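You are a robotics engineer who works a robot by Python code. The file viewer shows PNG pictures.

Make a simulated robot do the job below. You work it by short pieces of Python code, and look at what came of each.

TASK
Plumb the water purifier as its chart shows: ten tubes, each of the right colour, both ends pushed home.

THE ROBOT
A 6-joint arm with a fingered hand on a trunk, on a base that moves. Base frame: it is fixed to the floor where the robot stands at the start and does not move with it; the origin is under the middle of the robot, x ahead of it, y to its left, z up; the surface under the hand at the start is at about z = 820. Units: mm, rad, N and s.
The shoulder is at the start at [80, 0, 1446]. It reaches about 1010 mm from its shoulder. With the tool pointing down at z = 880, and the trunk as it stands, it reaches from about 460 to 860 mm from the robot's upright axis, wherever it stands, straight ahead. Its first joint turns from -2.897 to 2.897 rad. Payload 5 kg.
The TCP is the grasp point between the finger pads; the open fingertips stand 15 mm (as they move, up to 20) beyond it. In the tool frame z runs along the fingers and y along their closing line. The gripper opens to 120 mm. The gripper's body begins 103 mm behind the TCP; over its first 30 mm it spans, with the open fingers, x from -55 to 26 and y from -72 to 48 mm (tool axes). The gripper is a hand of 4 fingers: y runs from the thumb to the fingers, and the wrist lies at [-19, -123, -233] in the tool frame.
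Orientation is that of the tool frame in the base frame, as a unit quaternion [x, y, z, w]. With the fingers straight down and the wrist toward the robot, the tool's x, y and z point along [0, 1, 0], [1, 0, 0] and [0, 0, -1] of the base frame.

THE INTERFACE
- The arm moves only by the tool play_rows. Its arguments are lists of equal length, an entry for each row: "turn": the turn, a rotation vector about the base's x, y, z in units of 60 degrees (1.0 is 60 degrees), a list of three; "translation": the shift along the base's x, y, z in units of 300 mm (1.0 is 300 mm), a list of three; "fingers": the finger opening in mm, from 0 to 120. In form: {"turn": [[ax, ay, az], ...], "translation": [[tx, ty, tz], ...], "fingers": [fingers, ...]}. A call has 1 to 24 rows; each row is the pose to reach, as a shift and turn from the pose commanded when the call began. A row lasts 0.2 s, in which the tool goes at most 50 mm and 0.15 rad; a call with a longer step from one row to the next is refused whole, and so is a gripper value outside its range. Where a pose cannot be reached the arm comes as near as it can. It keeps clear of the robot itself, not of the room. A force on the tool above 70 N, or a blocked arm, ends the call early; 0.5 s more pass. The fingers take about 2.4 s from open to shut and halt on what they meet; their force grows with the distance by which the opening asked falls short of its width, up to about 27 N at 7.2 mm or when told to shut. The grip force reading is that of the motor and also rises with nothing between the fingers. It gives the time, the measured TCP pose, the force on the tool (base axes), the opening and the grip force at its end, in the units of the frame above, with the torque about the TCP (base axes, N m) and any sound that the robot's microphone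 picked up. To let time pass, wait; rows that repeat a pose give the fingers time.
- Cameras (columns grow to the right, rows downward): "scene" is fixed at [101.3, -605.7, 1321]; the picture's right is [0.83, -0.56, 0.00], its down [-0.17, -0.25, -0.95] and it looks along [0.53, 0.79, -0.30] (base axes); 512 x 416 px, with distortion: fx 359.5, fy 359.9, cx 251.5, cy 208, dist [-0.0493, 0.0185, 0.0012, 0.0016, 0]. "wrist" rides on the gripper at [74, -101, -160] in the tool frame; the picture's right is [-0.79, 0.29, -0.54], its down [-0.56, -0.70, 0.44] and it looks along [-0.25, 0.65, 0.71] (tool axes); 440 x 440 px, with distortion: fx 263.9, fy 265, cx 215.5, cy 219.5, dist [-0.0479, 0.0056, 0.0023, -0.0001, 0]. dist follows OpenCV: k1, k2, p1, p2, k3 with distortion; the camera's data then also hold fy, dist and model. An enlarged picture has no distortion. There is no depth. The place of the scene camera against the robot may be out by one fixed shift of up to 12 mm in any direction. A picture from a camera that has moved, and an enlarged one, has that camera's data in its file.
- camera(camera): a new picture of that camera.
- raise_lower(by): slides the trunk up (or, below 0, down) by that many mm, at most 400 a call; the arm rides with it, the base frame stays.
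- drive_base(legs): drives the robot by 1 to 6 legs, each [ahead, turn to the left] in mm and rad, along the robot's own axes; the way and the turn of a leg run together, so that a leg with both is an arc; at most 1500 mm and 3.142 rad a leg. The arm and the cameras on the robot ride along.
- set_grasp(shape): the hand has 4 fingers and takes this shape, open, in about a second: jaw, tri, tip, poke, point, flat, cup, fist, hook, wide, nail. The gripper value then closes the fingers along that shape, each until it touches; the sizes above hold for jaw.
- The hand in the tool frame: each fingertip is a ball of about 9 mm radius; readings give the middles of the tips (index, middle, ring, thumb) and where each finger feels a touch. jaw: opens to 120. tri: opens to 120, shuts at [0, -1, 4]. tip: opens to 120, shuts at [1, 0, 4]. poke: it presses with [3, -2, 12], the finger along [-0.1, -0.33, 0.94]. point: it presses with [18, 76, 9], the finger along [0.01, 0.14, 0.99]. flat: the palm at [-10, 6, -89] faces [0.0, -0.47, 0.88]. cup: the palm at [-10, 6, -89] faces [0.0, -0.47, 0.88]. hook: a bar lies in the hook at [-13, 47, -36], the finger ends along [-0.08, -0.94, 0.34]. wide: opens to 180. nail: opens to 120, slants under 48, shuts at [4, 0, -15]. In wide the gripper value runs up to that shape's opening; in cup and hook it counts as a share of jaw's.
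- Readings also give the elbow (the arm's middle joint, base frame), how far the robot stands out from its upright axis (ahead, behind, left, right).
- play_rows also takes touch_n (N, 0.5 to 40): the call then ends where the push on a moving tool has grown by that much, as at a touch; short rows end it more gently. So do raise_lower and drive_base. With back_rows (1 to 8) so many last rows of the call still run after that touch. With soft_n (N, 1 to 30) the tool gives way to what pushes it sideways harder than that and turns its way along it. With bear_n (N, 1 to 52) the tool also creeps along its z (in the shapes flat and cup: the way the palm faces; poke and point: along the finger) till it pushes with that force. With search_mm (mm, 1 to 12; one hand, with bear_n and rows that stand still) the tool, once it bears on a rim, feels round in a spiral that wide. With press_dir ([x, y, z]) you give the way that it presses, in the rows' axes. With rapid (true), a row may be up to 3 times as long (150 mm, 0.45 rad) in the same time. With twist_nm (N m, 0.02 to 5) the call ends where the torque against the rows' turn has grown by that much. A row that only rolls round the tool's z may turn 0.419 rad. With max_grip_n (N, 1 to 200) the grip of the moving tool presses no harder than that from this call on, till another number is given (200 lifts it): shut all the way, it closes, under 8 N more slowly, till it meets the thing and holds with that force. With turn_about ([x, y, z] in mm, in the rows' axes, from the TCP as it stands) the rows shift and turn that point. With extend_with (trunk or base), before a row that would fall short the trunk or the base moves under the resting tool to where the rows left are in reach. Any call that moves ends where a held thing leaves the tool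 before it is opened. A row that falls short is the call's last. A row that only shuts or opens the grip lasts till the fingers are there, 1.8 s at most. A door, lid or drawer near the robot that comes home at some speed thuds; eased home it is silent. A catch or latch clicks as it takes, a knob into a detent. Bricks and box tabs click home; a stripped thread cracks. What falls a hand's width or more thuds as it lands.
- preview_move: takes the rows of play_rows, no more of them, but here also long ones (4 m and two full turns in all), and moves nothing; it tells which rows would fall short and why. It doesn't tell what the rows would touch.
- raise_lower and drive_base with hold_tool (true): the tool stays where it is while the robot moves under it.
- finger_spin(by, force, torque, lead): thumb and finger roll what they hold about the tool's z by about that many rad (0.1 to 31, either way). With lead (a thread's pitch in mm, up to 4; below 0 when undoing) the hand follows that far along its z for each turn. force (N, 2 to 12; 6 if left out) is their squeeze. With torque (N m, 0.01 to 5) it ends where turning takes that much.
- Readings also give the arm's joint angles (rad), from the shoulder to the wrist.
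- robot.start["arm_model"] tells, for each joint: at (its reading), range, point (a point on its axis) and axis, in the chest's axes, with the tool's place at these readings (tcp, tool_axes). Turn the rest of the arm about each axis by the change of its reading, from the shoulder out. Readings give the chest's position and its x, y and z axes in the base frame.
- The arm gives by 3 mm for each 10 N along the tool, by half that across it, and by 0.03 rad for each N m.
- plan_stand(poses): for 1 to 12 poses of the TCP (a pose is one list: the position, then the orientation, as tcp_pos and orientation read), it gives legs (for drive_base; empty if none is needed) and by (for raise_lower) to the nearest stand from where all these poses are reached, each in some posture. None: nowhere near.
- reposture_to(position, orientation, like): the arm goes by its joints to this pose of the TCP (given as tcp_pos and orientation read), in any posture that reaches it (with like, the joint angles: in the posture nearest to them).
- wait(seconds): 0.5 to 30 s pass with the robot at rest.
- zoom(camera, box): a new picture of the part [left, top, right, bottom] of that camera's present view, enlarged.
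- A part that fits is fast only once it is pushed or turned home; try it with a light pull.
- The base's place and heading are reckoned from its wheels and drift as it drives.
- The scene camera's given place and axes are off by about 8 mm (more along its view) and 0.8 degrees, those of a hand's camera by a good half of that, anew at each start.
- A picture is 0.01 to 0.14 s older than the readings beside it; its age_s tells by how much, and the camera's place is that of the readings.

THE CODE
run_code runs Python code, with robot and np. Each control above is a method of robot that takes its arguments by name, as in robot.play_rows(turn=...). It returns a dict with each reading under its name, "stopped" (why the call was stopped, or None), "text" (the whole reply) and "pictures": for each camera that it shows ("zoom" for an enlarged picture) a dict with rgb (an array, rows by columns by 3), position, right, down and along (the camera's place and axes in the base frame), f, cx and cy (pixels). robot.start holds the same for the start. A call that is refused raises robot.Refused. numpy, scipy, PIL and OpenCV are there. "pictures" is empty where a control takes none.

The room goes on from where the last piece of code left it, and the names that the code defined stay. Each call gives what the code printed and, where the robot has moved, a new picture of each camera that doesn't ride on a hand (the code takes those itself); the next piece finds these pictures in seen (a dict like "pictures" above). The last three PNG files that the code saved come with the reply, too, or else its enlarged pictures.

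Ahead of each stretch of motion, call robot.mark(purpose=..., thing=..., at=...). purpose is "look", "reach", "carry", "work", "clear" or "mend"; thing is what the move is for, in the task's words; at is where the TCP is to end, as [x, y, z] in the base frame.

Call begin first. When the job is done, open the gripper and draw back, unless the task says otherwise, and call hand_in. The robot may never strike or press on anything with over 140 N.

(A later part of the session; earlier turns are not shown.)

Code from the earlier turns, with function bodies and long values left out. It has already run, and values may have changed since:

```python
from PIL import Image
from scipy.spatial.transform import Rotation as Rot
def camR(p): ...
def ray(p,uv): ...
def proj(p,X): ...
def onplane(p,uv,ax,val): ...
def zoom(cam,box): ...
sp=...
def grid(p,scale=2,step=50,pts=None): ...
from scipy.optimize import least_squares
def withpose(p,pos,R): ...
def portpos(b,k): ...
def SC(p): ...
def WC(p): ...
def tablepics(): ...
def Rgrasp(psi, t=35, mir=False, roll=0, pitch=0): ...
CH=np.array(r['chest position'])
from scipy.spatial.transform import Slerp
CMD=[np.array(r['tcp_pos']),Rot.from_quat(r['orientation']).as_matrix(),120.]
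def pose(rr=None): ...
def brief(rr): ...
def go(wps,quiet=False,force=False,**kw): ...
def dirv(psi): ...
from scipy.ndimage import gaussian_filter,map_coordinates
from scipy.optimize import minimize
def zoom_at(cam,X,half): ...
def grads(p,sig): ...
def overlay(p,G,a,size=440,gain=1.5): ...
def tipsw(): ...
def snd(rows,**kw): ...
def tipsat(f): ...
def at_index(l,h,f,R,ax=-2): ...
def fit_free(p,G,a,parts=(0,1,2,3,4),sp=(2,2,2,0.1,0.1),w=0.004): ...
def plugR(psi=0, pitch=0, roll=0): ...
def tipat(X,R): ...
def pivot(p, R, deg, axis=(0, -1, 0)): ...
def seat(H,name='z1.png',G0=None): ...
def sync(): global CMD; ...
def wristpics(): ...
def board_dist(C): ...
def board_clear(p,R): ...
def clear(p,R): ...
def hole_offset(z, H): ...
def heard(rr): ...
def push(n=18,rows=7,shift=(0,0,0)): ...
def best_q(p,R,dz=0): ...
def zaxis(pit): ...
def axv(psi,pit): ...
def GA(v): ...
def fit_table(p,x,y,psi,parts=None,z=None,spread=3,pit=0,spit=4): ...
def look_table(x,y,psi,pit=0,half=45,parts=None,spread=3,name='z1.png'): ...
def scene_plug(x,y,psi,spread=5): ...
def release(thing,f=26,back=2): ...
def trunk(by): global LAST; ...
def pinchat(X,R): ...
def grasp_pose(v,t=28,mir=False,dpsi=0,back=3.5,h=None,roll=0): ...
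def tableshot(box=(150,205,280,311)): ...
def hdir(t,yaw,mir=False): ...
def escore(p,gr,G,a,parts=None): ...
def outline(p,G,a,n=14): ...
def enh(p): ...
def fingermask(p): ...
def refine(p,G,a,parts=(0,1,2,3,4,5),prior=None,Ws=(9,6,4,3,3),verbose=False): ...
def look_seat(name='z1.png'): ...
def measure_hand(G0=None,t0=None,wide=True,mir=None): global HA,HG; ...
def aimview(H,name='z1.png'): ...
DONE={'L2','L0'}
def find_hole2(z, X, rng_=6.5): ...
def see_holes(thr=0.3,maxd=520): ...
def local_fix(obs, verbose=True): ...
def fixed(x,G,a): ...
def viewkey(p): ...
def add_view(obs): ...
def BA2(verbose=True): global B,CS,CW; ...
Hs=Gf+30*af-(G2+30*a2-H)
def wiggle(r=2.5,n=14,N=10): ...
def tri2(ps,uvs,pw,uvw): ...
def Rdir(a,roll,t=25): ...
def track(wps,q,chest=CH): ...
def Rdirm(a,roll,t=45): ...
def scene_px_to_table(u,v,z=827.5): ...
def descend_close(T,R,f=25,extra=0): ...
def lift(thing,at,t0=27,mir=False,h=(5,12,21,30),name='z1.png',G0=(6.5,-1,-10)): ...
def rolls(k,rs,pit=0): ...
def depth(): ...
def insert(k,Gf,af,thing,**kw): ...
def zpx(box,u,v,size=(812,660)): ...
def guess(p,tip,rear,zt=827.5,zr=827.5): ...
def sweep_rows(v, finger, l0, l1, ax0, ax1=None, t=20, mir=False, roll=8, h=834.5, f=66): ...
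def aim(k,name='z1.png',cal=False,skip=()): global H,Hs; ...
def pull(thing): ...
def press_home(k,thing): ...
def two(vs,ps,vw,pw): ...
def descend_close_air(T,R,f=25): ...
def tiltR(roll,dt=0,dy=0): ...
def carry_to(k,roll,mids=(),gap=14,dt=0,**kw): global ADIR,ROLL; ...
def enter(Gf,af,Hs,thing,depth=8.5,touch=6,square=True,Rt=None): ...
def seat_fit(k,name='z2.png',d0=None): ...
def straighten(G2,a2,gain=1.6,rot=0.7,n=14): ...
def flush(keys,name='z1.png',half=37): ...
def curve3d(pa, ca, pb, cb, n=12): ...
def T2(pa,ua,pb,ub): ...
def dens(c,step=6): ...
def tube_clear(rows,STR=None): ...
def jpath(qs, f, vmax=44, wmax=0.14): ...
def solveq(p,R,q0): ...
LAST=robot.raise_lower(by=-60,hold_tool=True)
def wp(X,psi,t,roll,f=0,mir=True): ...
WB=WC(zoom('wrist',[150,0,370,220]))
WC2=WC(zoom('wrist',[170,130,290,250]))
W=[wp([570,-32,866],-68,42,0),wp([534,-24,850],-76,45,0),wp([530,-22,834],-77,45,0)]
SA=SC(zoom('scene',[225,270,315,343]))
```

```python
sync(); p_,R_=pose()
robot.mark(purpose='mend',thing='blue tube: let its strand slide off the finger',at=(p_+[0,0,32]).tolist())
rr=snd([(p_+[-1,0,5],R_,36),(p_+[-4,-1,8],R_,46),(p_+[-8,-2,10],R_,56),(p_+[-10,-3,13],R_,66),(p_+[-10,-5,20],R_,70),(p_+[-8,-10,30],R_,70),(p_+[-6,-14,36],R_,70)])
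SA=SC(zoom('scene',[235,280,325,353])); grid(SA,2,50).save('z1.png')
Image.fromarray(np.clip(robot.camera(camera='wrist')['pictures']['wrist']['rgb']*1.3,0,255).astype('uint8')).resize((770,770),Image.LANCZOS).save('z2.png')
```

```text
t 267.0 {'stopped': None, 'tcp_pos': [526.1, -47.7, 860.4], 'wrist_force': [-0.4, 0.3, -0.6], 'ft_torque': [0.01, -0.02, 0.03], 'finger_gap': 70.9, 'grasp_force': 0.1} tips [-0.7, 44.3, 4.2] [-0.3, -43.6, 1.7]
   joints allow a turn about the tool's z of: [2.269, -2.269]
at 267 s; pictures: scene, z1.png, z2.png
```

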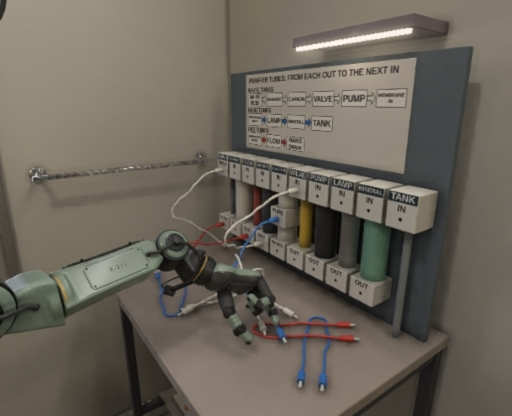

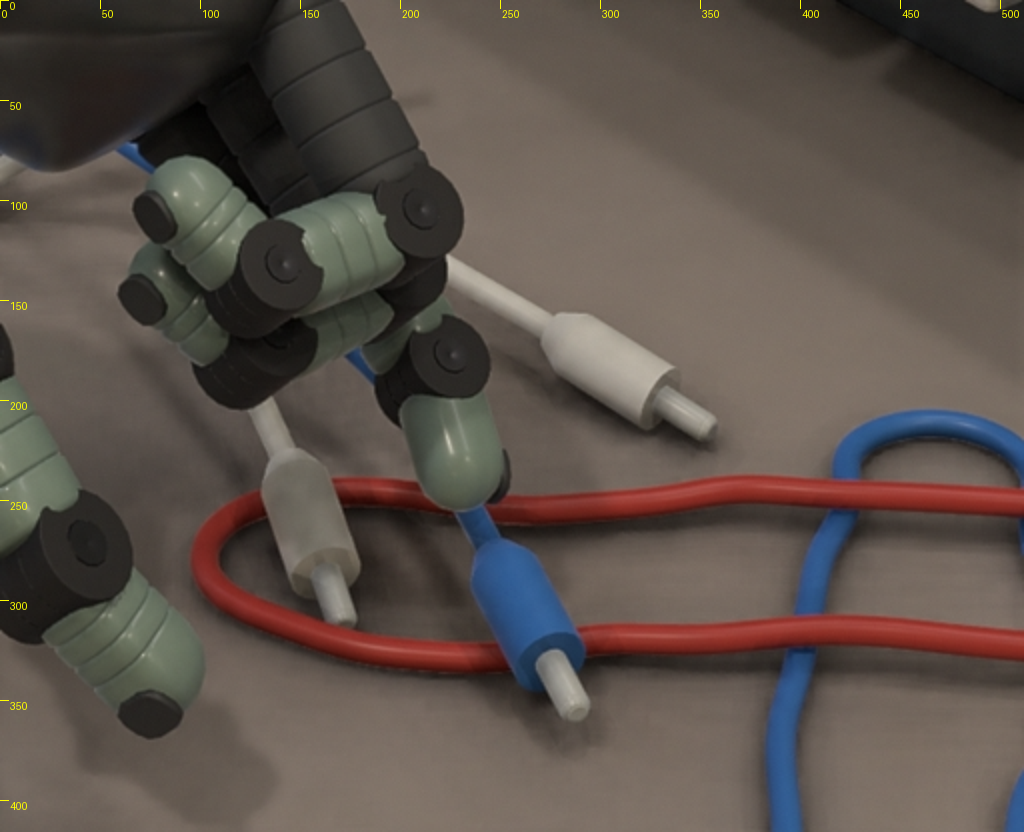

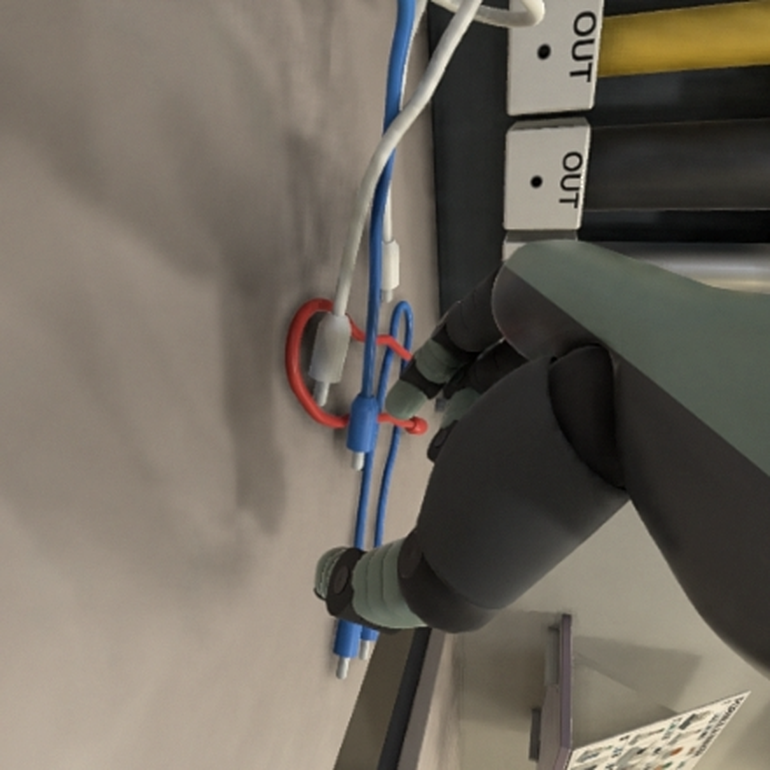

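```python
def fit2(ps,G,a,parts=None,sp=(2.5,2.5,2.5,0.12,0.12),w=0.002,n=500,verbose=True):
    # one plug in several views
    sc=[p['f']/np.linalg.norm(np.array(p['position'])-G) for p in ps]; parts=parts or [None]*len(ps)
    g1=[grads(p,max(0.6*s,2)) for p,s in zip(ps,sc)]; g2=[grads(p,max(0.25*s,1.2)) for p,s in zip(ps,sc)]; rng=np.random.default_rng(0)
    G=np.array(G,float); a=np.array(a,float)/np.linalg.norm(a); e1=np.cross([0,0,1],a); e1/=np.linalg.norm(e1); e2=np.cross(a,e1); sp=np.array(sp,float)
    def un(v): b=a+v[3]*sp[3]*e1+v[4]*sp[4]*e2; return G+v[0]*sp[0]*a+v[1]*sp[1]*e1+v[2]*sp[2]*e2,b/np.linalg.norm(b)
    f=lambda v,gs:-np.mean([escore(p,g,*un(v),pt) for p,g,pt in zip(ps,gs,parts)])+w*v@v
    c=np.vstack([np.zeros(5),rng.normal(size=(n,5))*0.8]); c=c[np.argsort([f(v,g1) for v in c])[:4]]; best=None
    for v in c:
        for gs in (g1,g2): o=minimize(f,v,args=(gs,),method='Nelder-Mead',options=dict(initial_simplex=v+np.vstack([np.zeros(5),0.4*np.eye(5)]),xatol=.02,fatol=1e-4)); v=o.x
        if best is None or o.fun<best.fun: best=o
    G2,a2=un(best.x)
    if verbose: print('plug G',G2,'heading %.1f pitch %.1f'%hp(a2),'scores',[round(float(escore(p,g,G2,a2,pt)),2) for p,g,pt in zip(ps,g2,parts)])
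    return G2,a2
def hp(a): return float(np.degrees(np.arctan2(a[1],a[0]))),float(np.degrees(np.arcsin(a[2])))
def from_ends(tip,cone): tip=np.array(tip[:3]); cone=np.array(cone[:3]); a=(tip-cone)/np.linalg.norm(tip-cone); return (tip+cone)/2-8*a,a
def look2(G,a,name='z1.png',cams='sw',**kw):
    ps=[]
    if 's' in cams: ps.append(SC(zoom_at('scene',G+8*a,22)))
    if 'w' in cams: ps.append(WC(zoom_at('wrist',G+8*a,45)))
    G2,a2=fit2(ps,G,a,**kw); Image.fromarray(np.hstack([np.array(overlay(p,G2,a2)) for p in ps])).save(name); return G2,a2
wc=WC(robot.camera(camera='wrist')['pictures']['wrist'])
tip=T2(wc,(357/1.75,468/1.75),SA,(286,355)); cone=T2(wc,(366/1.75,397/1.75),SA,(245,272)); print(tip,cone)
G,a=look2(*from_ends(tip,cone))
tip=T2(wc,(320/1.75,402/1.75),SA,(171,311)); cone=T2(wc,(339/1.75,316/1.75),SA,(142,226)); print('W4b',tip,cone)
print('red near leg',[onplane(SA,u,2,823).round(0) for u in ((105,280),(150,316),(230,328),(300,320),(400,315))])
```

```text
[565.  -85.1 828.8   0.3] [577.  -43.9 836.3   1.6]
plug G [574.18 -57.48 832.57] heading -106.7 pitch -7.7 scores [0.84, 0.84]
W4b [550.  -30.9 822.9   0.2] [563.4   8.3 834.6   1.3]
red near leg [array([540.,   1., 823.]), array([541., -29., 823.]), array([563., -53., 823.]), array([589., -65., 823.]), array([625., -85., 823.])]
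at 267 s; pictures: z1.png
```

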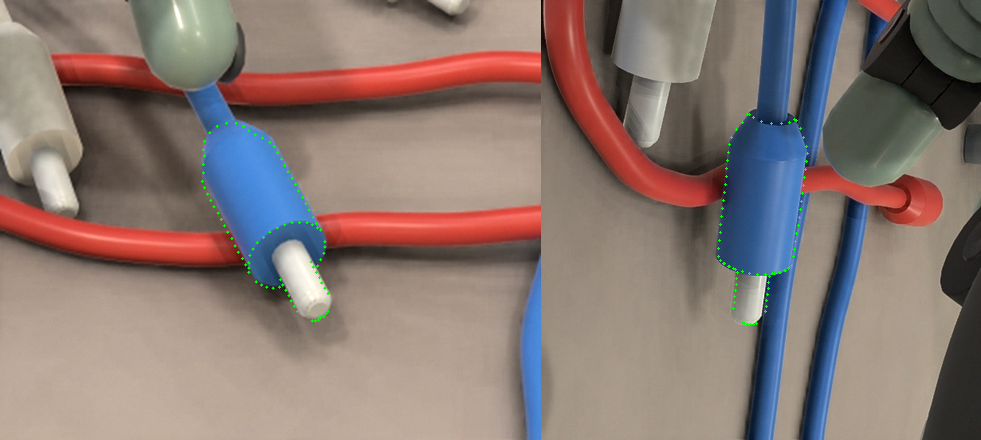

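```python
def gpose(G,a,t,mir=True,roll=0,back=4.5,up=0):
    # pinch on a plug of any pose; t is the tilt against the plug
    psi,pit=hp(a); R=Rgrasp(psi,t,mir,roll,pit); X=G-back*a+[0,0,up]; return pinchat(X,R),R
def approach(T,R,d=30,f=25): return (T-d*R[:,2]*0.6+[0,0,d*0.55],R,f)
T,R=gpose(G,a,53,up=1.2); print(clear(T,R),best_q(T,R,20))
robot.mark(purpose='reach',thing='blue tube for LAMP IN',at=T.tolist())
p_,R_=pose(); Rm=Slerp([0,1],Rot.from_matrix([R_,R]))(0.5).as_matrix(); pre=approach(T,R,26)
go([((p_+pre[0])/2+[0,0,10],Rm,44),pre],vmax=20)
zw=WC(zoom_at('wrist',G+8*a,45)); zs=SC(zoom_at('scene',G+8*a,22)); Image.fromarray(np.hstack([np.array(overlay(p,G,a)) for p in (zs,zw)])).save('z1.png')
```

```text
(np.float64(5.968080288079705), np.float64(101.97190271542195), np.float64(517.2080281554648)) ([-0.27, 0.14, 1.35, -0.97, -1.32, 0.45], 0.69)
rows 7 ik True joint margin 0.64 max dq 0.10 q [-0.29  0.15  1.41 -0.96 -1.37  0.41] clear table/board/wall [ 31.  99. 507.]
t 269.1 {'stopped': None, 'tcp_pos': [574.0, -56.4, 842.9], 'wrist_force': [0.8, -0.1, 0.3], 'ft_torque': [-0.01, -0.02, -0.04], 'finger_gap': 26.8, 'grasp_force': 0.1} tips [4.4, 22.5, -14.7] [3.4, -23.9, -16.6]
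   joints allow a turn about the tool's z of: [1.047, -2.269]
at 269 s; pictures: scene, z1.png
```

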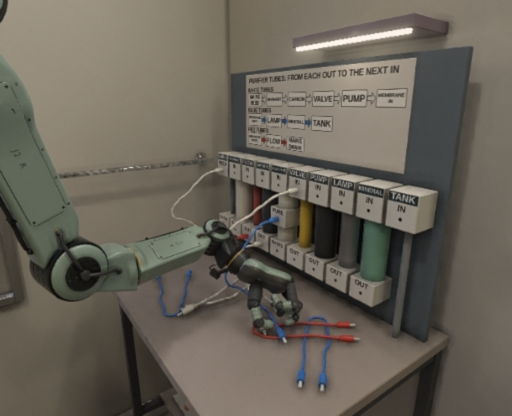

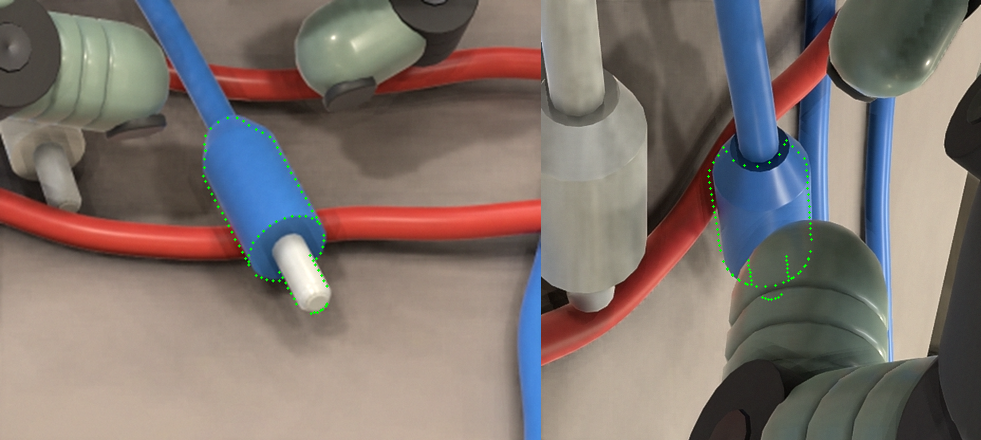

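```python
T,R=gpose(G,a,53,up=1.8)
rr=go([(T-5*R[:,2]+[0,0,5],R,25),(T,R,25)],vmax=14,quiet=True); brief(rr); print(tipsw())
rr=snd([(CMD[0],R,0)]*2,max_grip_n=5)
robot.mark(purpose='carry',thing='blue tube to LAMP IN',at=(portpos(B,'U7')-[30,0,0]).tolist())
p0=CMD[0].copy(); rr=snd([(p0+[0,0,dz],R,0) for dz in (5,12,21,30)],max_grip_n=200); sync()
p_,R_=pose(); G,a=look2(G+p_-T,a); HG=R_.T@(G-p_); HA=R_.T@a
def inhand(): print('in hand',HG,'t %.1f yaw %.1f'%(np.degrees(np.arctan2(HA[2],abs(HA[0]))),np.degrees(np.arcsin(HA[1]))))
inhand()
```

```text
t 270.2 {'stopped': None, 'tcp_pos': [571.3, -63.0, 822.8], 'wrist_force': [-4.0, 5.6, 12.2], 'ft_torque': [0.17, 0.17, -0.04], 'finger_gap': 25.0, 'grasp_force': 0.1} tips [4.1, 21.3, -14.3] [0.9, -22.0, -17.6]
   touch: [[8.5, 17.0, -5.3], -, -, -] | joints allow a turn about the tool's z of: [0.873, -2.094]
[[595.62 -56.43 829.18]
 [554.23 -44.27 835.16]]
t 272.3 {'stopped': None, 'tcp_pos': [572.3, -63.9, 822.7], 'wrist_force': [-1.8, 4.5, 13.7], 'ft_torque': [0.2, 0.1, 0.02], 'finger_gap': 9.1, 'grasp_force': 5.0} tips [5.8, 7.5, -14.9] [0.9, -19.5, -17.0]
   mean force: [-2.32, 3.85, 13.12] | touch: [[5.1, 2.1, -12.7], -, -, [1.1, -11.5, -17.9]] | joints allow a turn about the tool's z of: [0.873, -2.094]
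t 273.5 {'stopped': None, 'tcp_pos': [571.4, -67.8, 848.0], 'wrist_force': [-0.1, 0.1, -0.8], 'ft_torque': [0.0, -0.04, 0.0], 'finger_gap': 2.4, 'grasp_force': 12.3} tips [12.6, 5.2, -14.9] [0.0, -18.4, -18.4]
   touch: [[9.2, 0.8, -15.9], -, -, [3.1, -9.9, -17.7]] | joints allow a turn about the tool's z of: [1.047, -2.269]
plug G [572.58 -59.83 855.96] heading -101.7 pitch -12.0 scores [0.85, 0.56]
in hand [ -0.07  -1.4  -11.24] t 57.4 yaw 5.3
at 274 s; pictures: scene, z1.png
```

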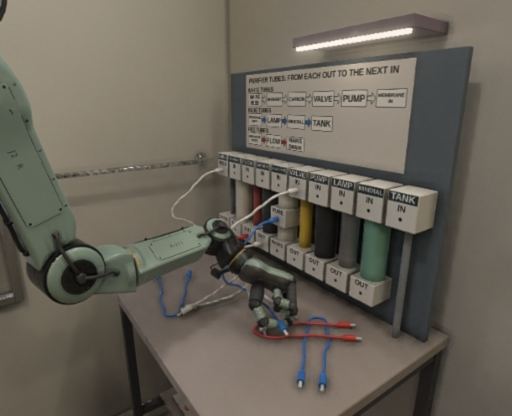

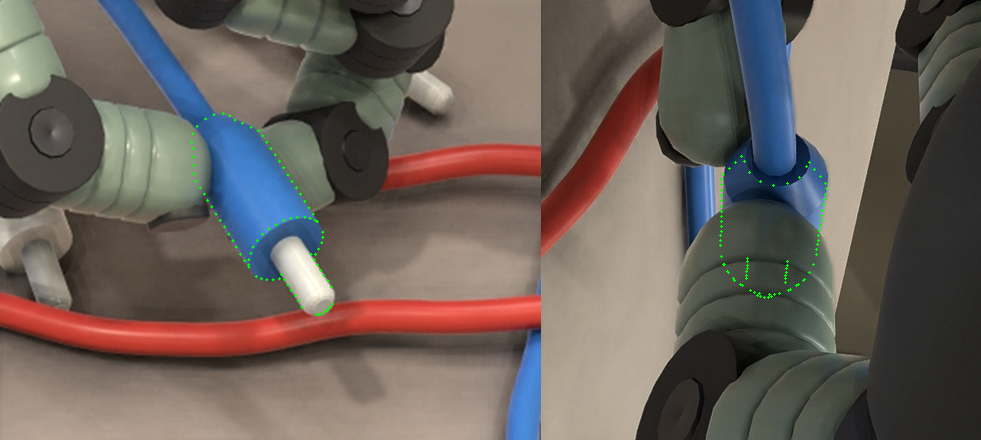

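```python
_go=go
def go(wps,**kw):
    rr=_go(wps,**kw); e=pose()[0]-CMD[0]
    if np.linalg.norm(rr['wrist_force'])<2.2 and np.linalg.norm(e)>2.5: print('pose off by',e,'-> resync'); sync()
    return rr
p_,R_=pose(); d=np.array([566,-82,839.5])-G
robot.mark(purpose='mend',thing='blue plug: grip anew',at=(p_+d).tolist())
go([(p_+d*[0.8,0.8,0.3],R_,0),(p_+d,R_,0)],vmax=14)
rr=snd([(CMD[0],CMD[1],25)]); print(CMD[0],tipsw())
G,a=look2(np.array([566,-80,830.]),axv(-103,-5),sp=(4,4,2,0.14,0.1))
```

```text
rows 5 ik True joint margin 0.65 max dq 0.02 q [-0.21  0.12  1.4  -0.95 -1.3   0.38] clear table/board/wall [ 13. 102. 524.]
t 275.0 {'stopped': None, 'tcp_pos': [564.6, -88.8, 830.6], 'wrist_force': [0.3, 0.0, -0.2], 'ft_torque': [0.02, 0.01, -0.02], 'finger_gap': 2.1, 'grasp_force': 12.2} tips [6.8, 8.2, -12.7] [1.5, -18.6, -17.9]
   touch: [[4.1, 1.9, -14.5], -, -, [1.1, -10.9, -17.2]] | joints allow a turn about the tool's z of: [1.047, -2.269]
t 276.2 {'stopped': None, 'tcp_pos': [564.4, -88.7, 830.7], 'wrist_force': [0.2, -0.3, 0.2], 'ft_torque': [0.04, 0.01, 0.01], 'finger_gap': 25.9, 'grasp_force': 0.1} tips [3.9, 22.7, -15.8] [3.1, -23.1, -17.3]
   mean force: [0.34, -0.12, 0.15] | joints allow a turn about the tool's z of: [1.047, -2.269]
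[564.82 -89.97 831.54] [[590.39 -81.86 838.3 ]
 [546.72 -68.3  841.36]]
plug G [571.19 -74.23 831.71] heading -106.3 pitch -8.4 scores [0.93, 0.68]
at 276 s; pictures: scene, z1.png
```

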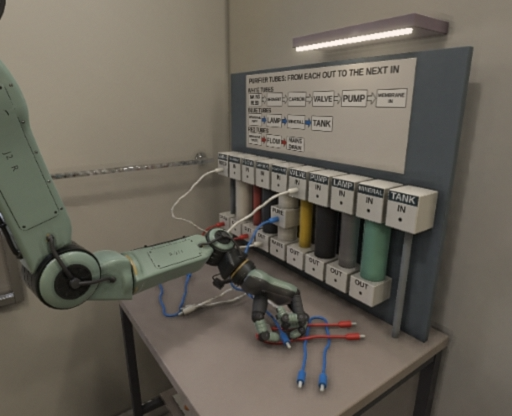

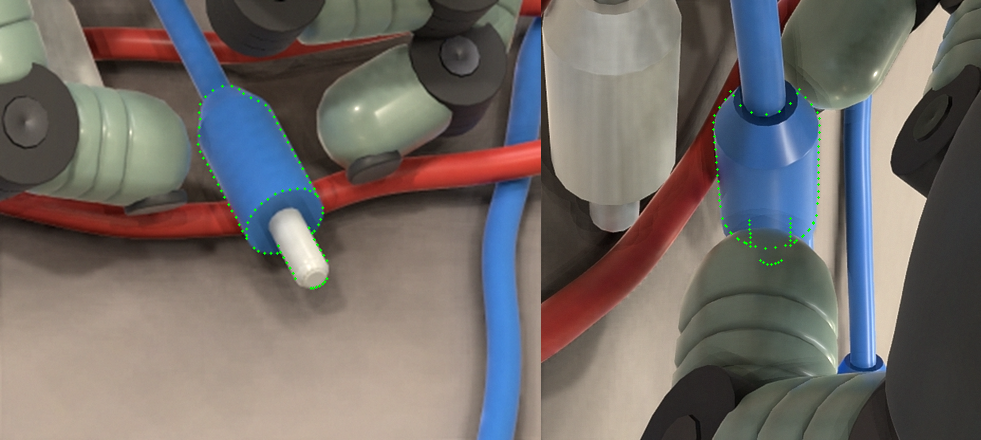

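```python
def comp(T,R):
    # command that makes the measured pose land on T,R, given the present tracking error
    p_,R_=pose(); return T+(CMD[0]-p_),CMD[1]@R_.T@R
T,R=gpose(G,a,53,roll=2,up=1.8); print('tips z',(T+tipsat(25)@R.T)[:,2]); Tc,Rc=comp(T,R)
rr=go([(Tc,Rc,25)],vmax=10); print(tipsw())
rr=snd([(CMD[0],CMD[1],0)]*2,max_grip_n=5)
if np.linalg.norm(rr['wrist_force'])<4:
    robot.mark(purpose='carry',thing='blue tube to LAMP IN',at=(portpos(B,'U7')-[30,0,0]).tolist())
    p0=CMD[0].copy(); rr=snd([(p0+[0,0,dz],CMD[1],0) for dz in (5,12,21,30)],max_grip_n=200); sync()
p_,R_=pose(); G,a=look2(G+p_-T,a); HG=R_.T@(G-p_); HA=R_.T@a; inhand()
```

```text
tips z [834.42 834.11]
rows 3 ik True joint margin 0.71 max dq 0.04 q [-0.23  0.11  1.38 -0.99 -1.27  0.47] clear table/board/wall [  5. 107. 535.]
t 277.3 {'stopped': None, 'tcp_pos': [568.7, -84.0, 826.4], 'wrist_force': [-0.6, -0.2, 1.1], 'ft_torque': [0.02, 0.01, 0.04], 'finger_gap': 25.6, 'grasp_force': 0.1} tips [3.9, 22.7, -15.8] [3.1, -23.1, -17.3]
   joints allow a turn about the tool's z of: [1.047, -2.269]
[[594.15 -77.13 835.63]
 [550.41 -63.44 835.64]]
t 278.2 {'stopped': None, 'tcp_pos': [570.5, -83.5, 826.2], 'wrist_force': [1.3, -0.4, 3.3], 'ft_torque': [0.05, -0.04, -0.03], 'finger_gap': 12.7, 'grasp_force': 0.2} tips [5.4, 14.0, -14.3] [4.1, -17.5, -16.0]
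   mean force: [0.7, -0.5, 2.22] | touch: [[5.1, 5.6, -14.5], -, -, [4.0, -8.8, -14.7]] | joints allow a turn about the tool's z of: [1.047, -2.269]
t 279.7 {'stopped': None, 'tcp_pos': [569.0, -81.7, 855.7], 'wrist_force': [1.1, -0.3, -0.3], 'ft_torque': [-0.06, 0.03, -0.02], 'finger_gap': 6.8, 'grasp_force': 27.0} tips [6.7, 12.6, -14.1] [1.9, -16.3, -16.6]
   touch: [[1.0, 6.7, -8.3], -, -, [-0.3, -8.6, -9.9]] | joints allow a turn about the tool's z of: [1.222, -2.443]
plug G [569.67 -76.16 860.05] heading -115.0 pitch 8.1 scores [0.7, 0.59]
in hand [ 0.79 -0.79 -6.98] t 36.5 yaw -8.0
at 280 s; pictures: scene, z1.png
```

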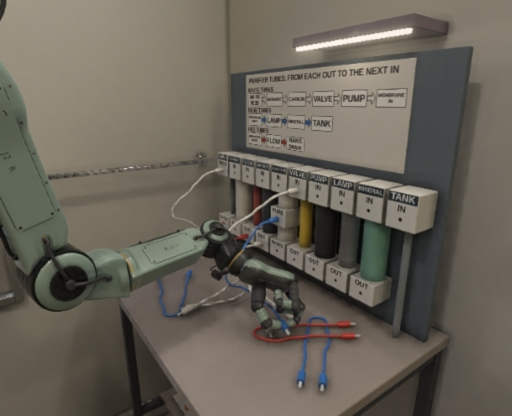

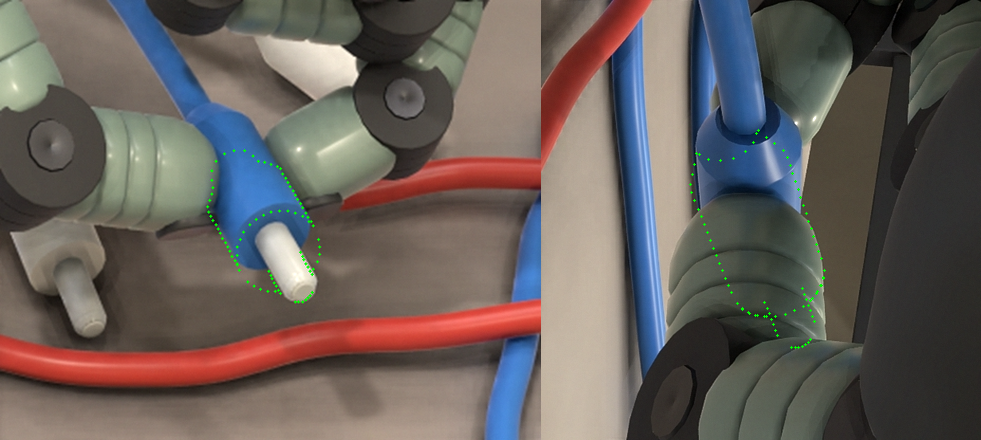

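```python
G,a=look2(np.array([574,-66,860.5]),axv(-108,-8),sp=(3,2,2,0.1,0.1),n=900); HG=R_.T@(G-p_); HA=R_.T@a; inhand()
Image.fromarray(enh(zoom_at('scene',G,18))).resize((900,731),Image.BICUBIC).save('z2.png')
```

```text
plug G [572.48 -67.27 861.23] heading -105.2 pitch -9.0 scores [0.81, 0.62]
in hand [  6.57  -0.62 -14.4 ] t 54.0 yaw 1.2
at 280 s; pictures: z1.png, z2.png
```

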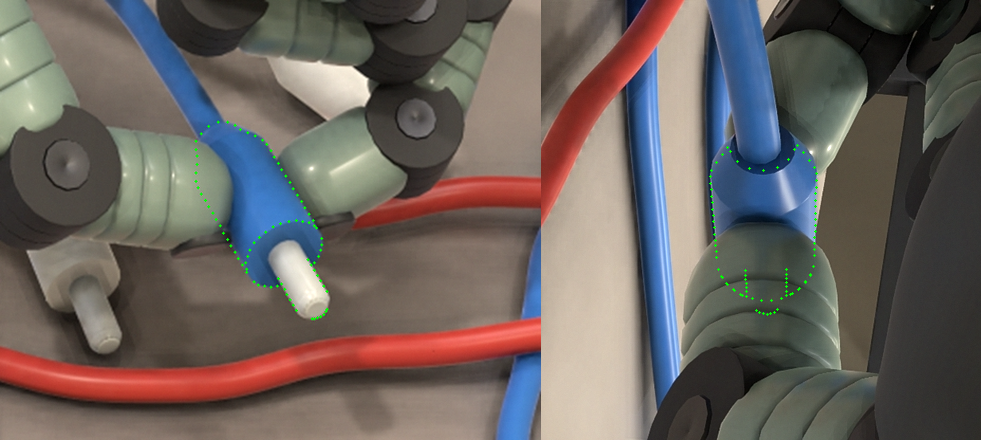

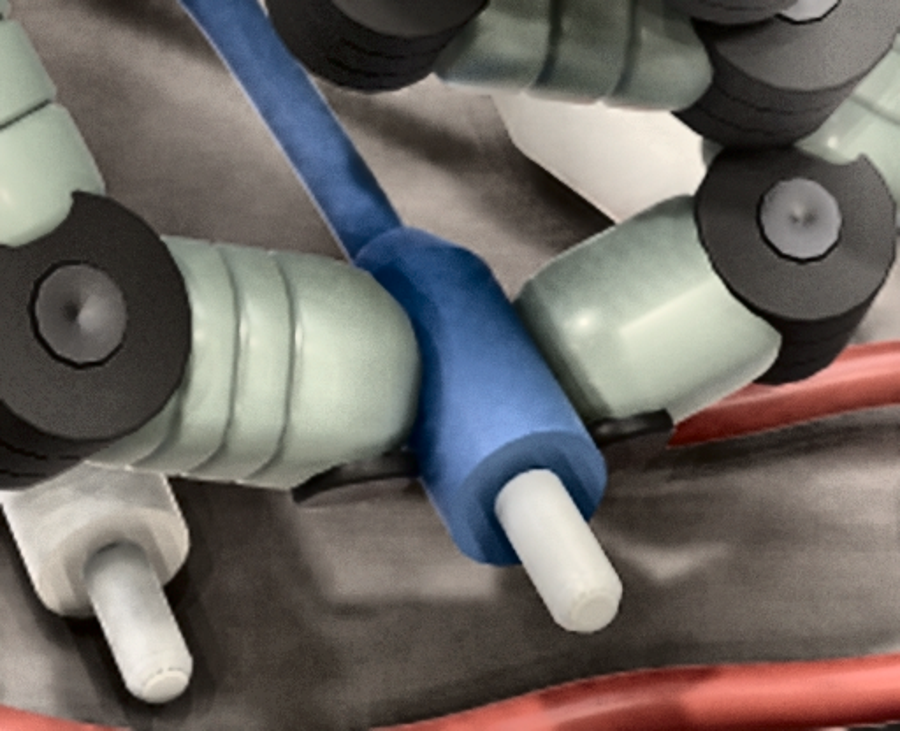

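```python
print(LAST['chest position'][2]-CH[2])
Hh=portpos(B,'U7')
for dz in (20,60,100):
    for roll in (-60,-45,-30,-15,0,20):
        R=tiltR(roll,2); p=tipat(Hh+[14.5,0,0],R); print(dz,roll,np.round(clear(p,R),1),best_q(tipat(Hh-[20,0,0],R),R,dz),(R@HA).round(2))
```

```text
22.0
20 -60 [235.5  -1.2 557.5] ([-0.03, 0.33, 1.94, -0.12, -1.53, -2.34], 0.47) [1.   0.03 0.02]
20 -45 [248.8  -1.2 577.3] ([0.07, 0.35, 1.95, 0.15, -1.57, -2.24], 0.44) [1.   0.02 0.02]
20 -30 [264.   -1.2 588.6] ([0.18, 0.36, 1.93, 0.41, -1.56, -2.15], 0.45) [1.   0.02 0.03]
20 -15 [275.   -1.2 604.9] ([0.27, 0.36, 1.88, 0.67, -1.52, -2.07], 0.49) [1.   0.01 0.03]
20 0 [282.6  -0.5 608.3] ([0.35, 0.36, 1.8, 0.91, -1.46, -2.01], 0.55) [1.   0.   0.03]
20 20 [266.2  -0.5 618.2] ([0.43, 0.35, 1.66, 1.23, -1.37, -1.98], 0.63) [ 1.   -0.01  0.03]
60 -60 [235.5  -1.2 557.5] ([-0.03, 0.28, 1.88, -0.12, -1.43, -2.33], 0.58) [1.   0.03 0.02]
60 -45 [248.8  -1.2 577.3] ([0.07, 0.3, 1.9, 0.15, -1.46, -2.26], 0.55) [1.   0.02 0.02]
60 -30 [264.   -1.2 588.6] ([0.18, 0.31, 1.87, 0.41, -1.46, -2.19], 0.55) [1.   0.02 0.03]
60 -15 [275.   -1.2 604.9] ([0.27, 0.31, 1.82, 0.67, -1.43, -2.13], 0.57) [1.   0.01 0.03]
60 0 [282.6  -0.5 608.3] ([0.35, 0.32, 1.73, 0.92, -1.39, -2.1], 0.61) [1.   0.   0.03]
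60 20 [266.2  -0.5 618.2] ([0.43, 0.32, 1.58, 1.25, -1.34, -2.09], 0.67) [ 1.   -0.01  0.03]
100 -60 [235.5  -1.2 557.5] ([-0.03, 0.24, 1.81, -0.12, -1.32, -2.31], 0.69) [1.   0.03 0.02]
100 -45 [248.8  -1.2 577.3] ([0.07, 0.25, 1.83, 0.15, -1.35, -2.28], 0.66) [1.   0.02 0.02]
100 -30 [264.   -1.2 588.6] ([0.18, 0.27, 1.81, 0.42, -1.36, -2.24], 0.65) [1.   0.02 0.03]
100 -15 [275.   -1.2 604.9] ([0.27, 0.28, 1.75, 0.68, -1.35, -2.2], 0.66) [1.   0.01 0.03]
100 0 [282.6  -0.5 608.3] ([0.35, 0.29, 1.65, 0.94, -1.33, -2.19], 0.68) [1.   0.   0.03]
100 20 [266.2  -0.5 618.2] ([0.43, 0.31, 1.48, 1.27, -1.31, -2.2], 0.7) [ 1.   -0.01  0.03]
at 280 s; pictures: none, as the robot has not moved
```

```python
carry_to('U7',-40,dt=3,gap=16,mids=[([575,-110,930],-85,0,-5),([650,-90,1040],-40,5,-22)],vmax=36)
p_,R_=pose(); G=p_+R_@HG; a=R_@HA; H=portpos(B,'U7')
zs=SC(zoom_at('scene',H-[20,0,0],24)); zw=WC(zoom_at('wrist',G,50)); Image.fromarray(np.hstack([np.array(overlay(p,G,a)) for p in (zs,zw)])).save('z1.png')
wc=WC(robot.camera(camera='wrist')['pictures']['wrist']); grid(wc,2,0,proj(wc,np.array([portpos(B,k) for k in sp]))).save('z2.png')
```

```text
end clearance [252.9  -0.9 581.2]
rows 18 ik True joint margin 0.45 max dq 0.20 q [ 0.11  0.35  1.93  0.25 -1.54 -2.23] clear table/board/wall [ 44.  30. 482.]
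t 283.8 {'stopped': None, 'tcp_pos': [724.8, -52.5, 1108.6], 'wrist_force': [-0.6, 0.6, -1.1], 'ft_torque': [0.03, -0.03, -0.04], 'finger_gap': 6.7, 'grasp_force': 27.0} tips [6.7, 12.6, -14.1] [1.9, -16.3, -16.6]
   touch: [[2.7, 6.1, -9.6], -, -, [-1.7, -8.7, -9.9]] | joints allow a turn about the tool's z of: [1.571, -1.047]
pose off by [ 1.65 -0.72  2.22] -> resync
at 285 s; pictures: scene, z1.png, z2.png
```

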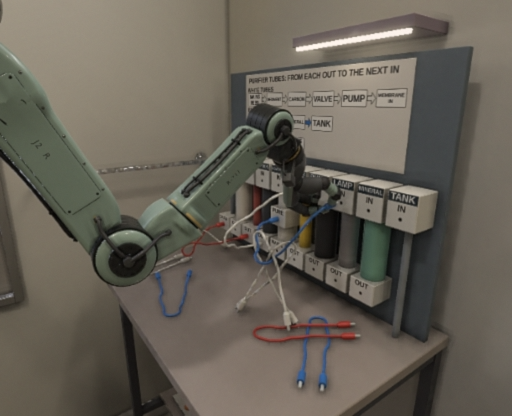

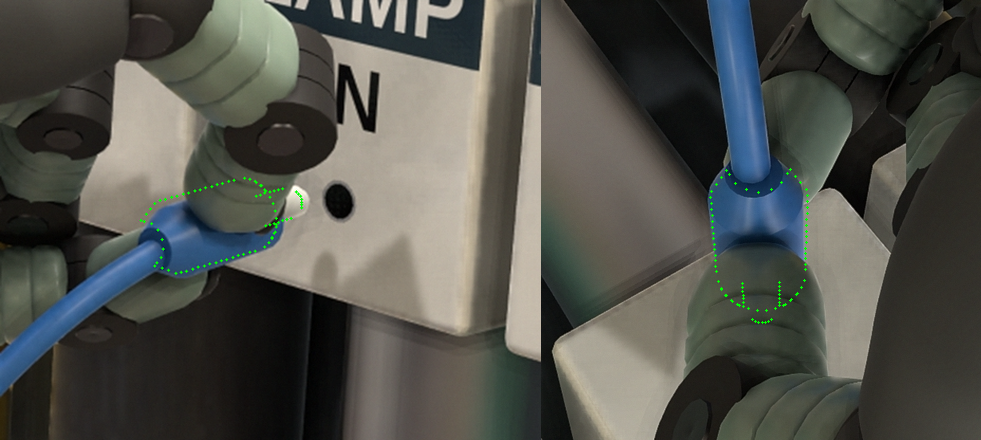

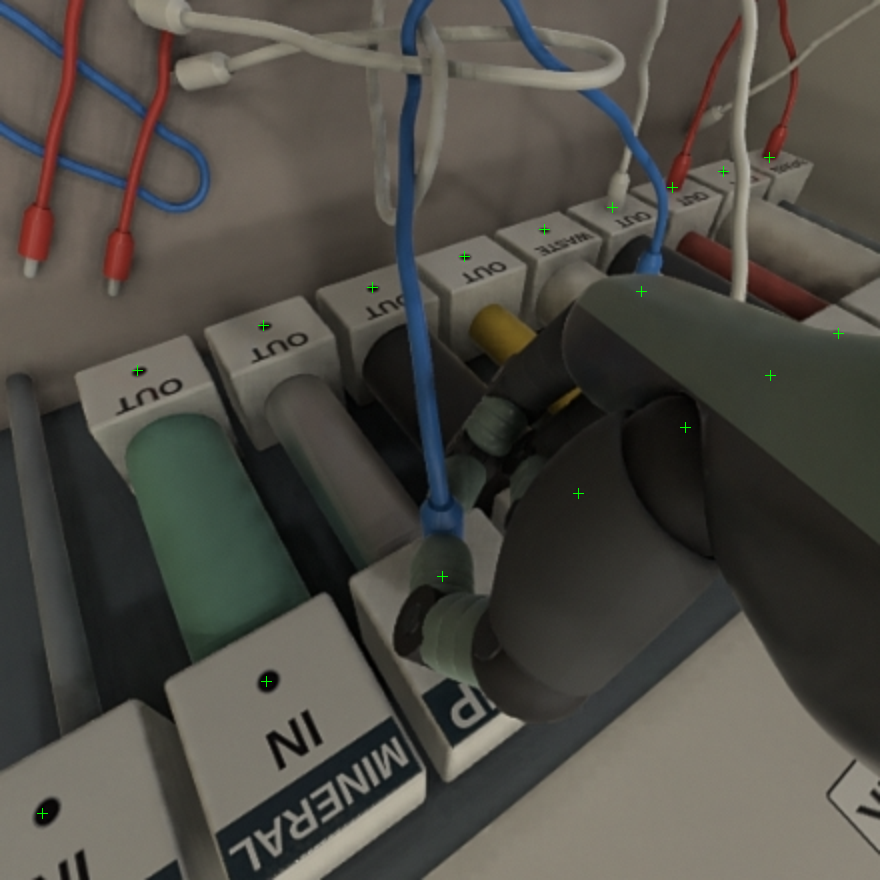

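```python
def refine2(ps,G,a,parts=(0,1,2,3,4,5),Ws=(2.2,1.4,0.9,0.6,0.6),prior=(4,0.15)):
    grs=[grads(p,1.2) for p in ps]; fms=[fingermask(p) for p in ps]
    e1=np.cross([0,0,1],a); e1/=np.linalg.norm(e1); e2=np.cross(a,e1); G0,a0=np.array(G,float),np.array(a,float)
    def un(v): b=a0+v[3]*e1+v[4]*e2; return G0+v[:3],b/np.linalg.norm(b)
    v=np.zeros(5); scs=[p['f']/np.linalg.norm(np.array(p['position'])-G) for p in ps]
    for W in Ws:
        D=[]
        for p,gr,fm,s_ in zip(ps,grs,fms,scs):
            Hh,Ww=fm.shape; U,N,I,_=outline(p,*un(v),n=30); Wp=max(W*s_,2.0); ss=np.arange(-Wp,Wp+.01,0.25); P=U[:,None,:]+ss[None,:,None]*N[:,None,:]
            g=np.linalg.norm([map_coordinates(gr[0][...,c],[P[...,1],P[...,0]],order=1)*N[:,:1]+map_coordinates(gr[1][...,c],[P[...,1],P[...,0]],order=1)*N[:,1:] for c in range(3)],axis=0)
            pk=np.zeros_like(g,bool); pk[:,1:-1]=(g[:,1:-1]>=g[:,:-2])&(g[:,1:-1]>g[:,2:])
            j=np.argmax(g*pk*np.exp(-0.5*(ss/(0.8*Wp))**2),1); k=np.arange(len(U)); Q=P[k,j]; w=np.tanh(g[k,j]*pk[k,j]/0.05)
            ui=np.clip(U.round().astype(int),0,[Ww-1,Hh-1]); w=w*~fm[ui[:,1],ui[:,0]]*np.isin(I,parts)*((U>2)&(U<[Ww-3,Hh-3])).all(1); D.append((Q,N,w))
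        def res(x):
            G_,a_=un(x); return np.concatenate([w*np.einsum('ij,ij->i',outline(p,G_,a_,n=30)[0]-Q,N) for p,(Q,N,w) in zip(ps,D)]+[x[:3]/prior[0],x[3:]/prior[1]])
        s=least_squares(res,v,loss='cauchy',f_scale=0.8,x_scale=[1,1,1,.03,.03]); v=s.x
    n=len(D[0][2]); ng=[int(((w>0.5)&(np.abs(s.fun[i*n:(i+1)*n])<1.2*w)).sum()) for i,(Q,N,w) in enumerate(D)]
    return (*un(v),ng)
def scene_holes(k):
    # shift of the scene camera (across its view) that puts the holes near port k in their places
    H=portpos(B,k); ds=[]
    for kk in sp:
        X=portpos(B,kk)
        if kk in DONE or np.linalg.norm(X-H)>(125 if kk[0]==k[0] or 'M' in (kk[0],k[0]) else 0): continue
        z=SC(zoom_at('scene',X,43)); uv,sc=find_hole2(z,X,rng_=4)
        if sc>0.9: o,r=ray(z,uv); ds.append((kk,round(sc,2),(X-o)-((X-o)@r)*r))
    print('scene holes',[(kk,sc,d.round(1).tolist()) for kk,sc,d in ds])
    own=[d for kk,sc,d in ds if kk==k]
    return own[0] if own else np.median([d for _,_,d in ds],axis=0) if ds else np.zeros(3)
def aim2(k,name='z1.png',skip=(),ds=None,hs=22):
    global H,Hs,HG,HA
    H=portpos(B,k); p_,R_=pose(); obs=[o for o in see_holes() if o[0] not in skip]; x=local_fix(obs) if len(obs)>1 else np.zeros(6)
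    Q=Rot.from_rotvec(x[3:]).as_matrix(); G=p_+x[:3]+Q@R_@HG; a=Q@R_@HA
    c=WC(zoom_at('wrist',p_+R_@HG,40)); zw=withpose(c,p_+x[:3]+Q@(np.array(c['position'])-p_),Q@camR(c))
    c=SC(zoom_at('scene',G+16*a,hs)); zs=withpose(c,np.array(c['position'])+(scene_holes(k) if ds is None else ds),camR(c))
    rng=np.random.default_rng(1); out=[]
    for i in range(7):
        a1=a+(i>0)*rng.normal(size=3)*0.06; a1/=np.linalg.norm(a1); out.append(refine2([zs,zw],G+(i>0)*rng.normal(size=3)*1.0,a1))
    out.sort(key=lambda o:-sum(o[2])); G2,a2,ng=out[0]
    for o in out[:4]: print('   ',o[2],'tip-hole',o[0]+30*o[1]-H,'axis deg',np.degrees(o[1][1:]))
    Gf=p_+Q.T@(G2-p_-x[:3]); af=Q.T@a2; HG=R_.T@(Gf-p_); HA=R_.T@af; inhand(); d=G2+30*a2-H; Hs=Gf+30*af-d
    Image.fromarray(np.hstack([np.array(overlay(p,G2,a2)) for p in (zs,zw)])).save(name); return Gf,af
Gf,af=aim2('U7')
```

```text
holes [('L4', 0.85, [0.1, 0.1]), ('L5', 1.07, [-0.1, -0.2]), ('L6', 1.1, [0.0, -0.1]), ('L7', 1.1, [0.3, 0.0]), ('U8', 1.38, [0.0, -0.2]), ('U9', 1.38, [-0.1, 0.1]), ('L8', 1.25, [-0.1, 0.2])] fix [-1.48 -0.65  0.09] [-0.04 -0.05 -0.04] sd [0.47 0.2  0.15]
scene holes [('U7', 1.26, [0.0, -0.0, 0.0]), ('U8', 1.18, [-0.0, 0.1, 0.0])]
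    [91, 41] tip-hole [-13.24  -1.48   2.78] axis deg [2.03 4.11]
    [89, 39] tip-hole [-13.24  -1.46   2.8 ] axis deg [2.04 4.14]
    [61, 39] tip-hole [-13.43  -1.74   2.92] axis deg [-0.05  6.88]
    [61, 38] tip-hole [-13.45  -1.76   2.93] axis deg [-0.07  6.88]
in hand [  5.57  -0.34 -11.91] t 52.3 yaw -0.1
at 285 s; pictures: z1.png
```

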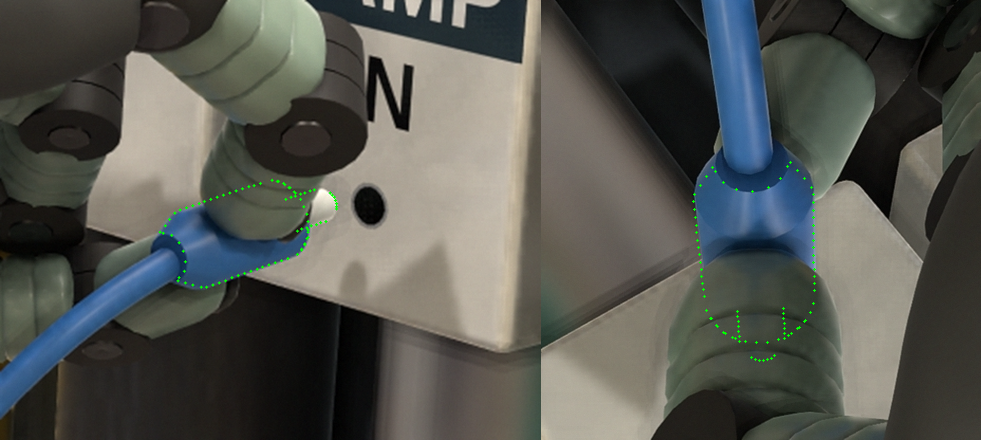

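```python
ADIR=np.array([1.,0,0])
def look_seat(name='z1.png'):
    zw=zoom_at('wrist',H-[14,0,0],45); zs=zoom_at('scene',H-[14,0,0],20); Image.fromarray(np.hstack([np.clip(zs['rgb']*1.4,0,255).astype('uint8'),enh(zw)])).save(name)
insert('U7',Gf,af,'blue tube into LAMP IN')
```

```text
clearance at home [256.8  -2.4 577.9]
t 286.1 {'stopped': None, 'tcp_pos': [743.1, -51.3, 1104.5], 'wrist_force': [-4.2, 1.0, -1.8], 'ft_torque': [0.01, -0.08, -0.04], 'finger_gap': 6.2, 'grasp_force': 27.0} tips [6.7, 12.6, -14.1] [4.1, -16.7, -15.6]
   touch: [[2.3, 4.7, -9.0], -, -, [1.3, -9.6, -9.3]] | joints allow a turn about the tool's z of: [1.571, -1.047]
depth by hand 5.3 tip-hole [ 5.34 -0.99 -2.5 ]
t 288.0 {'stopped': None, 'tcp_pos': [747.7, -50.6, 1104.3], 'wrist_force': [-12.3, 2.0, -1.0], 'ft_torque': [0.0, -0.05, -0.02], 'finger_gap': 6.7, 'grasp_force': 26.6} tips [6.7, 12.6, -14.1] [4.1, -16.7, -15.6]
   mean force: [-11.31, 1.73, -1.73] | touch: [[1.4, 5.0, -9.4], -, -, [0.4, -9.4, -9.3]] | joints allow a turn about the tool's z of: [1.571, -1.047]
depth 9.9
t 290.6 {'stopped': None, 'tcp_pos': [751.9, -50.7, 1105.3], 'wrist_force': [-14.7, 0.2, 1.7], 'ft_torque': [0.0, -0.05, 0.01], 'finger_gap': 7.9, 'grasp_force': 26.9} tips [6.7, 12.6, -14.1] [3.5, -16.1, -16.6]
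   touch: [[1.2, 5.5, -9.5], -, [-44.3, 20.9, -34.7], [0.8, -9.8, -9.1]] | joints allow a turn about the tool's z of: [1.571, -1.047] | heard: snap
depth 14.1
pull 4.6 N, hand moved -1.1
Traceback (most recent call last):
  File "code141", line 4, in <module>
    insert('U7',Gf,af,'blue tube into LAMP IN')
    ~~~~~~^^^^^^^^^^^^^^^^^^^^^^^^^^^^^^^^^^^^^
  File "code92", line 16, in insert
    return press_home(k,thing)
  File "code102", line 27, in press_home
    look_seat(); return ok
    ~~~~~~~~~^^
  File "code141", line 3, in look_seat
    zw=zoom_at('wrist',H-[14,0,0],45); zs=zoom_at('scene',H-[14,0,0],20); Image.fromarray(np.hstack([np.clip(zs['rgb']*1.4,0,255).astype('uint8'),enh(zw)])).save(name)
                                                                                          ~~~~~~~~~^^^^^^^^^^^^^^^^^^^^^^^^^^^^^^^^^^^^^^^^^^^^^^^^^^^^^^^^
ValueError: all the input array dimensions except for the concatenation axis must match exactly, but along dimension 0, the array at index 0 has size 416 and the array at index 1 has size 440
at 291 s; pictures: scene, 700_zoom.png, 702_zoom.png
```

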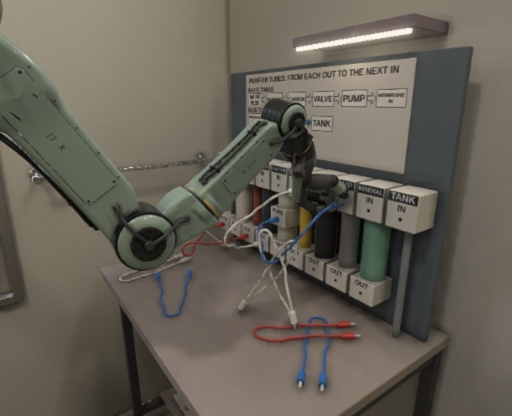

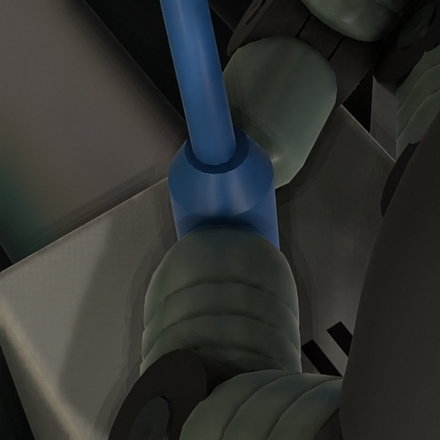

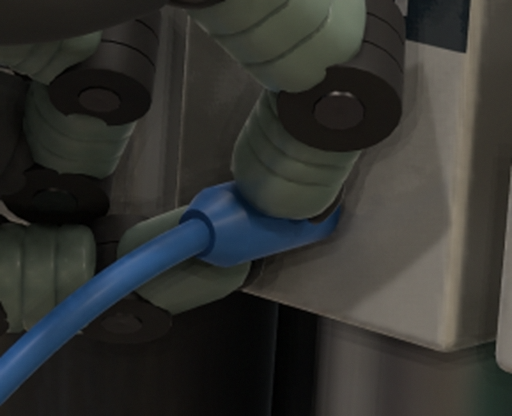

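```python
def look_seat(name='z1.png'):
    zw=zoom_at('wrist',H-[14,0,0],45); zs=zoom_at('scene',H-[14,0,0],20); Image.fromarray(np.hstack([np.array(Image.fromarray(np.clip(zs['rgb']*1.4,0,255).astype('uint8')).resize((541,440))),enh(zw)])).save(name)
r=robot.camera(camera='wrist'); print(r.keys(), r['text'][:600]); print(LAST['tcp_pos'],DONE)
ps=tablepics(); Image.fromarray(tableshot((200,205,370,343))).save('z1.png')
```

```text
dict_keys(['stopped', 'text', 'taken', 'pictures']) taken
[750.8, -51.1, 1105.2] {'L3', 'U0', 'M4', 'L2', 'U5', 'U7', 'L0'}
at 291 s; pictures: z1.png
```

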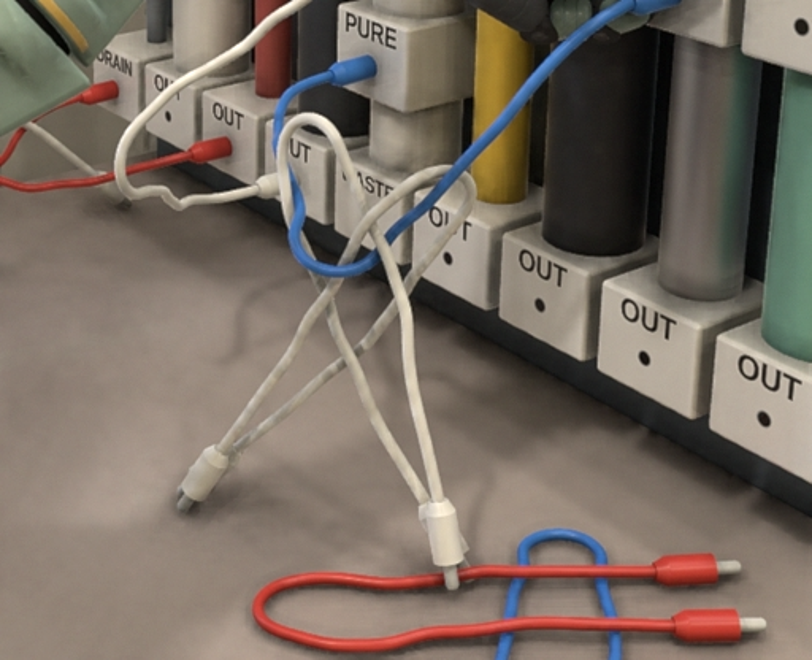

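```python
w0=robot.start['pictures']['wrist']; p0_,R0_=np.array(robot.start['tcp_pos']),Rot.from_quat(robot.start['orientation']).as_matrix()
MP=R0_.T@(np.array(w0['position'])-p0_); MR=R0_.T@camR(w0); print(MP)
def refresh():
    global LAST
    w=robot.camera(camera='wrist')['pictures']['wrist']; R=Rot.from_matrix(camR(w)@MR.T); p=np.array(w['position'])-R.as_matrix()@MP
    d=p-np.array(LAST['tcp_pos']); LAST=dict(LAST,tcp_pos=p.tolist(),orientation=R.as_quat().tolist()); return d
print(refresh())
def sync():
    global CMD
    refresh(); CMD=[*pose(),CMD[2]]
def go(wps,**kw):
    rr=_go(wps,**kw); d=refresh(); e=pose()[0]-CMD[0]
    if np.linalg.norm(d)>1: print('settled by',d)
    if np.linalg.norm(rr['wrist_force'])<2.2 and np.linalg.norm(e)>2.5: print('pose off by',e,'-> resync'); sync()
    return rr
release('blue tube in LAMP IN')
p_,R_=pose(); Q=Rot.from_euler('ZX',[-20,12],degrees=True).as_matrix()
go([(p_+R_@[0,0,-22]+[-4,4,10],R_,27),(p_+[-100,-10,40],Q@R_,27)],vmax=30)
WA=WC(robot.camera(camera='wrist')['pictures']['wrist']); SA=SC(zoom('scene',[210,215,345,325]))
grid(WA,2,50).save('z1.png'); grid(SA,2,50).save('z2.png')
```

```text
[  75.45 -102.69 -160.8 ]
[ 3.57  4.1  -0.61]
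rows 7 ik True joint margin 0.28 max dq 0.11 q [ 0.08  0.32  2.17  0.12 -1.73 -1.75] clear table/board/wall [262.   3. 562.]
t 294.3 {'stopped': None, 'tcp_pos': [650.5, -60.9, 1144.7], 'wrist_force': [-0.4, 0.3, -0.6], 'ft_torque': [0.02, -0.01, 0.02], 'finger_gap': 27.2, 'grasp_force': 0.1} tips [3.4, 22.6, -14.5] [3.1, -24.5, -16.8]
   joints allow a turn about the tool's z of: [3.84, -0.349]
settled by [2.72 2.23 0.53]
at 294 s; pictures: scene, z1.png, z2.png
```

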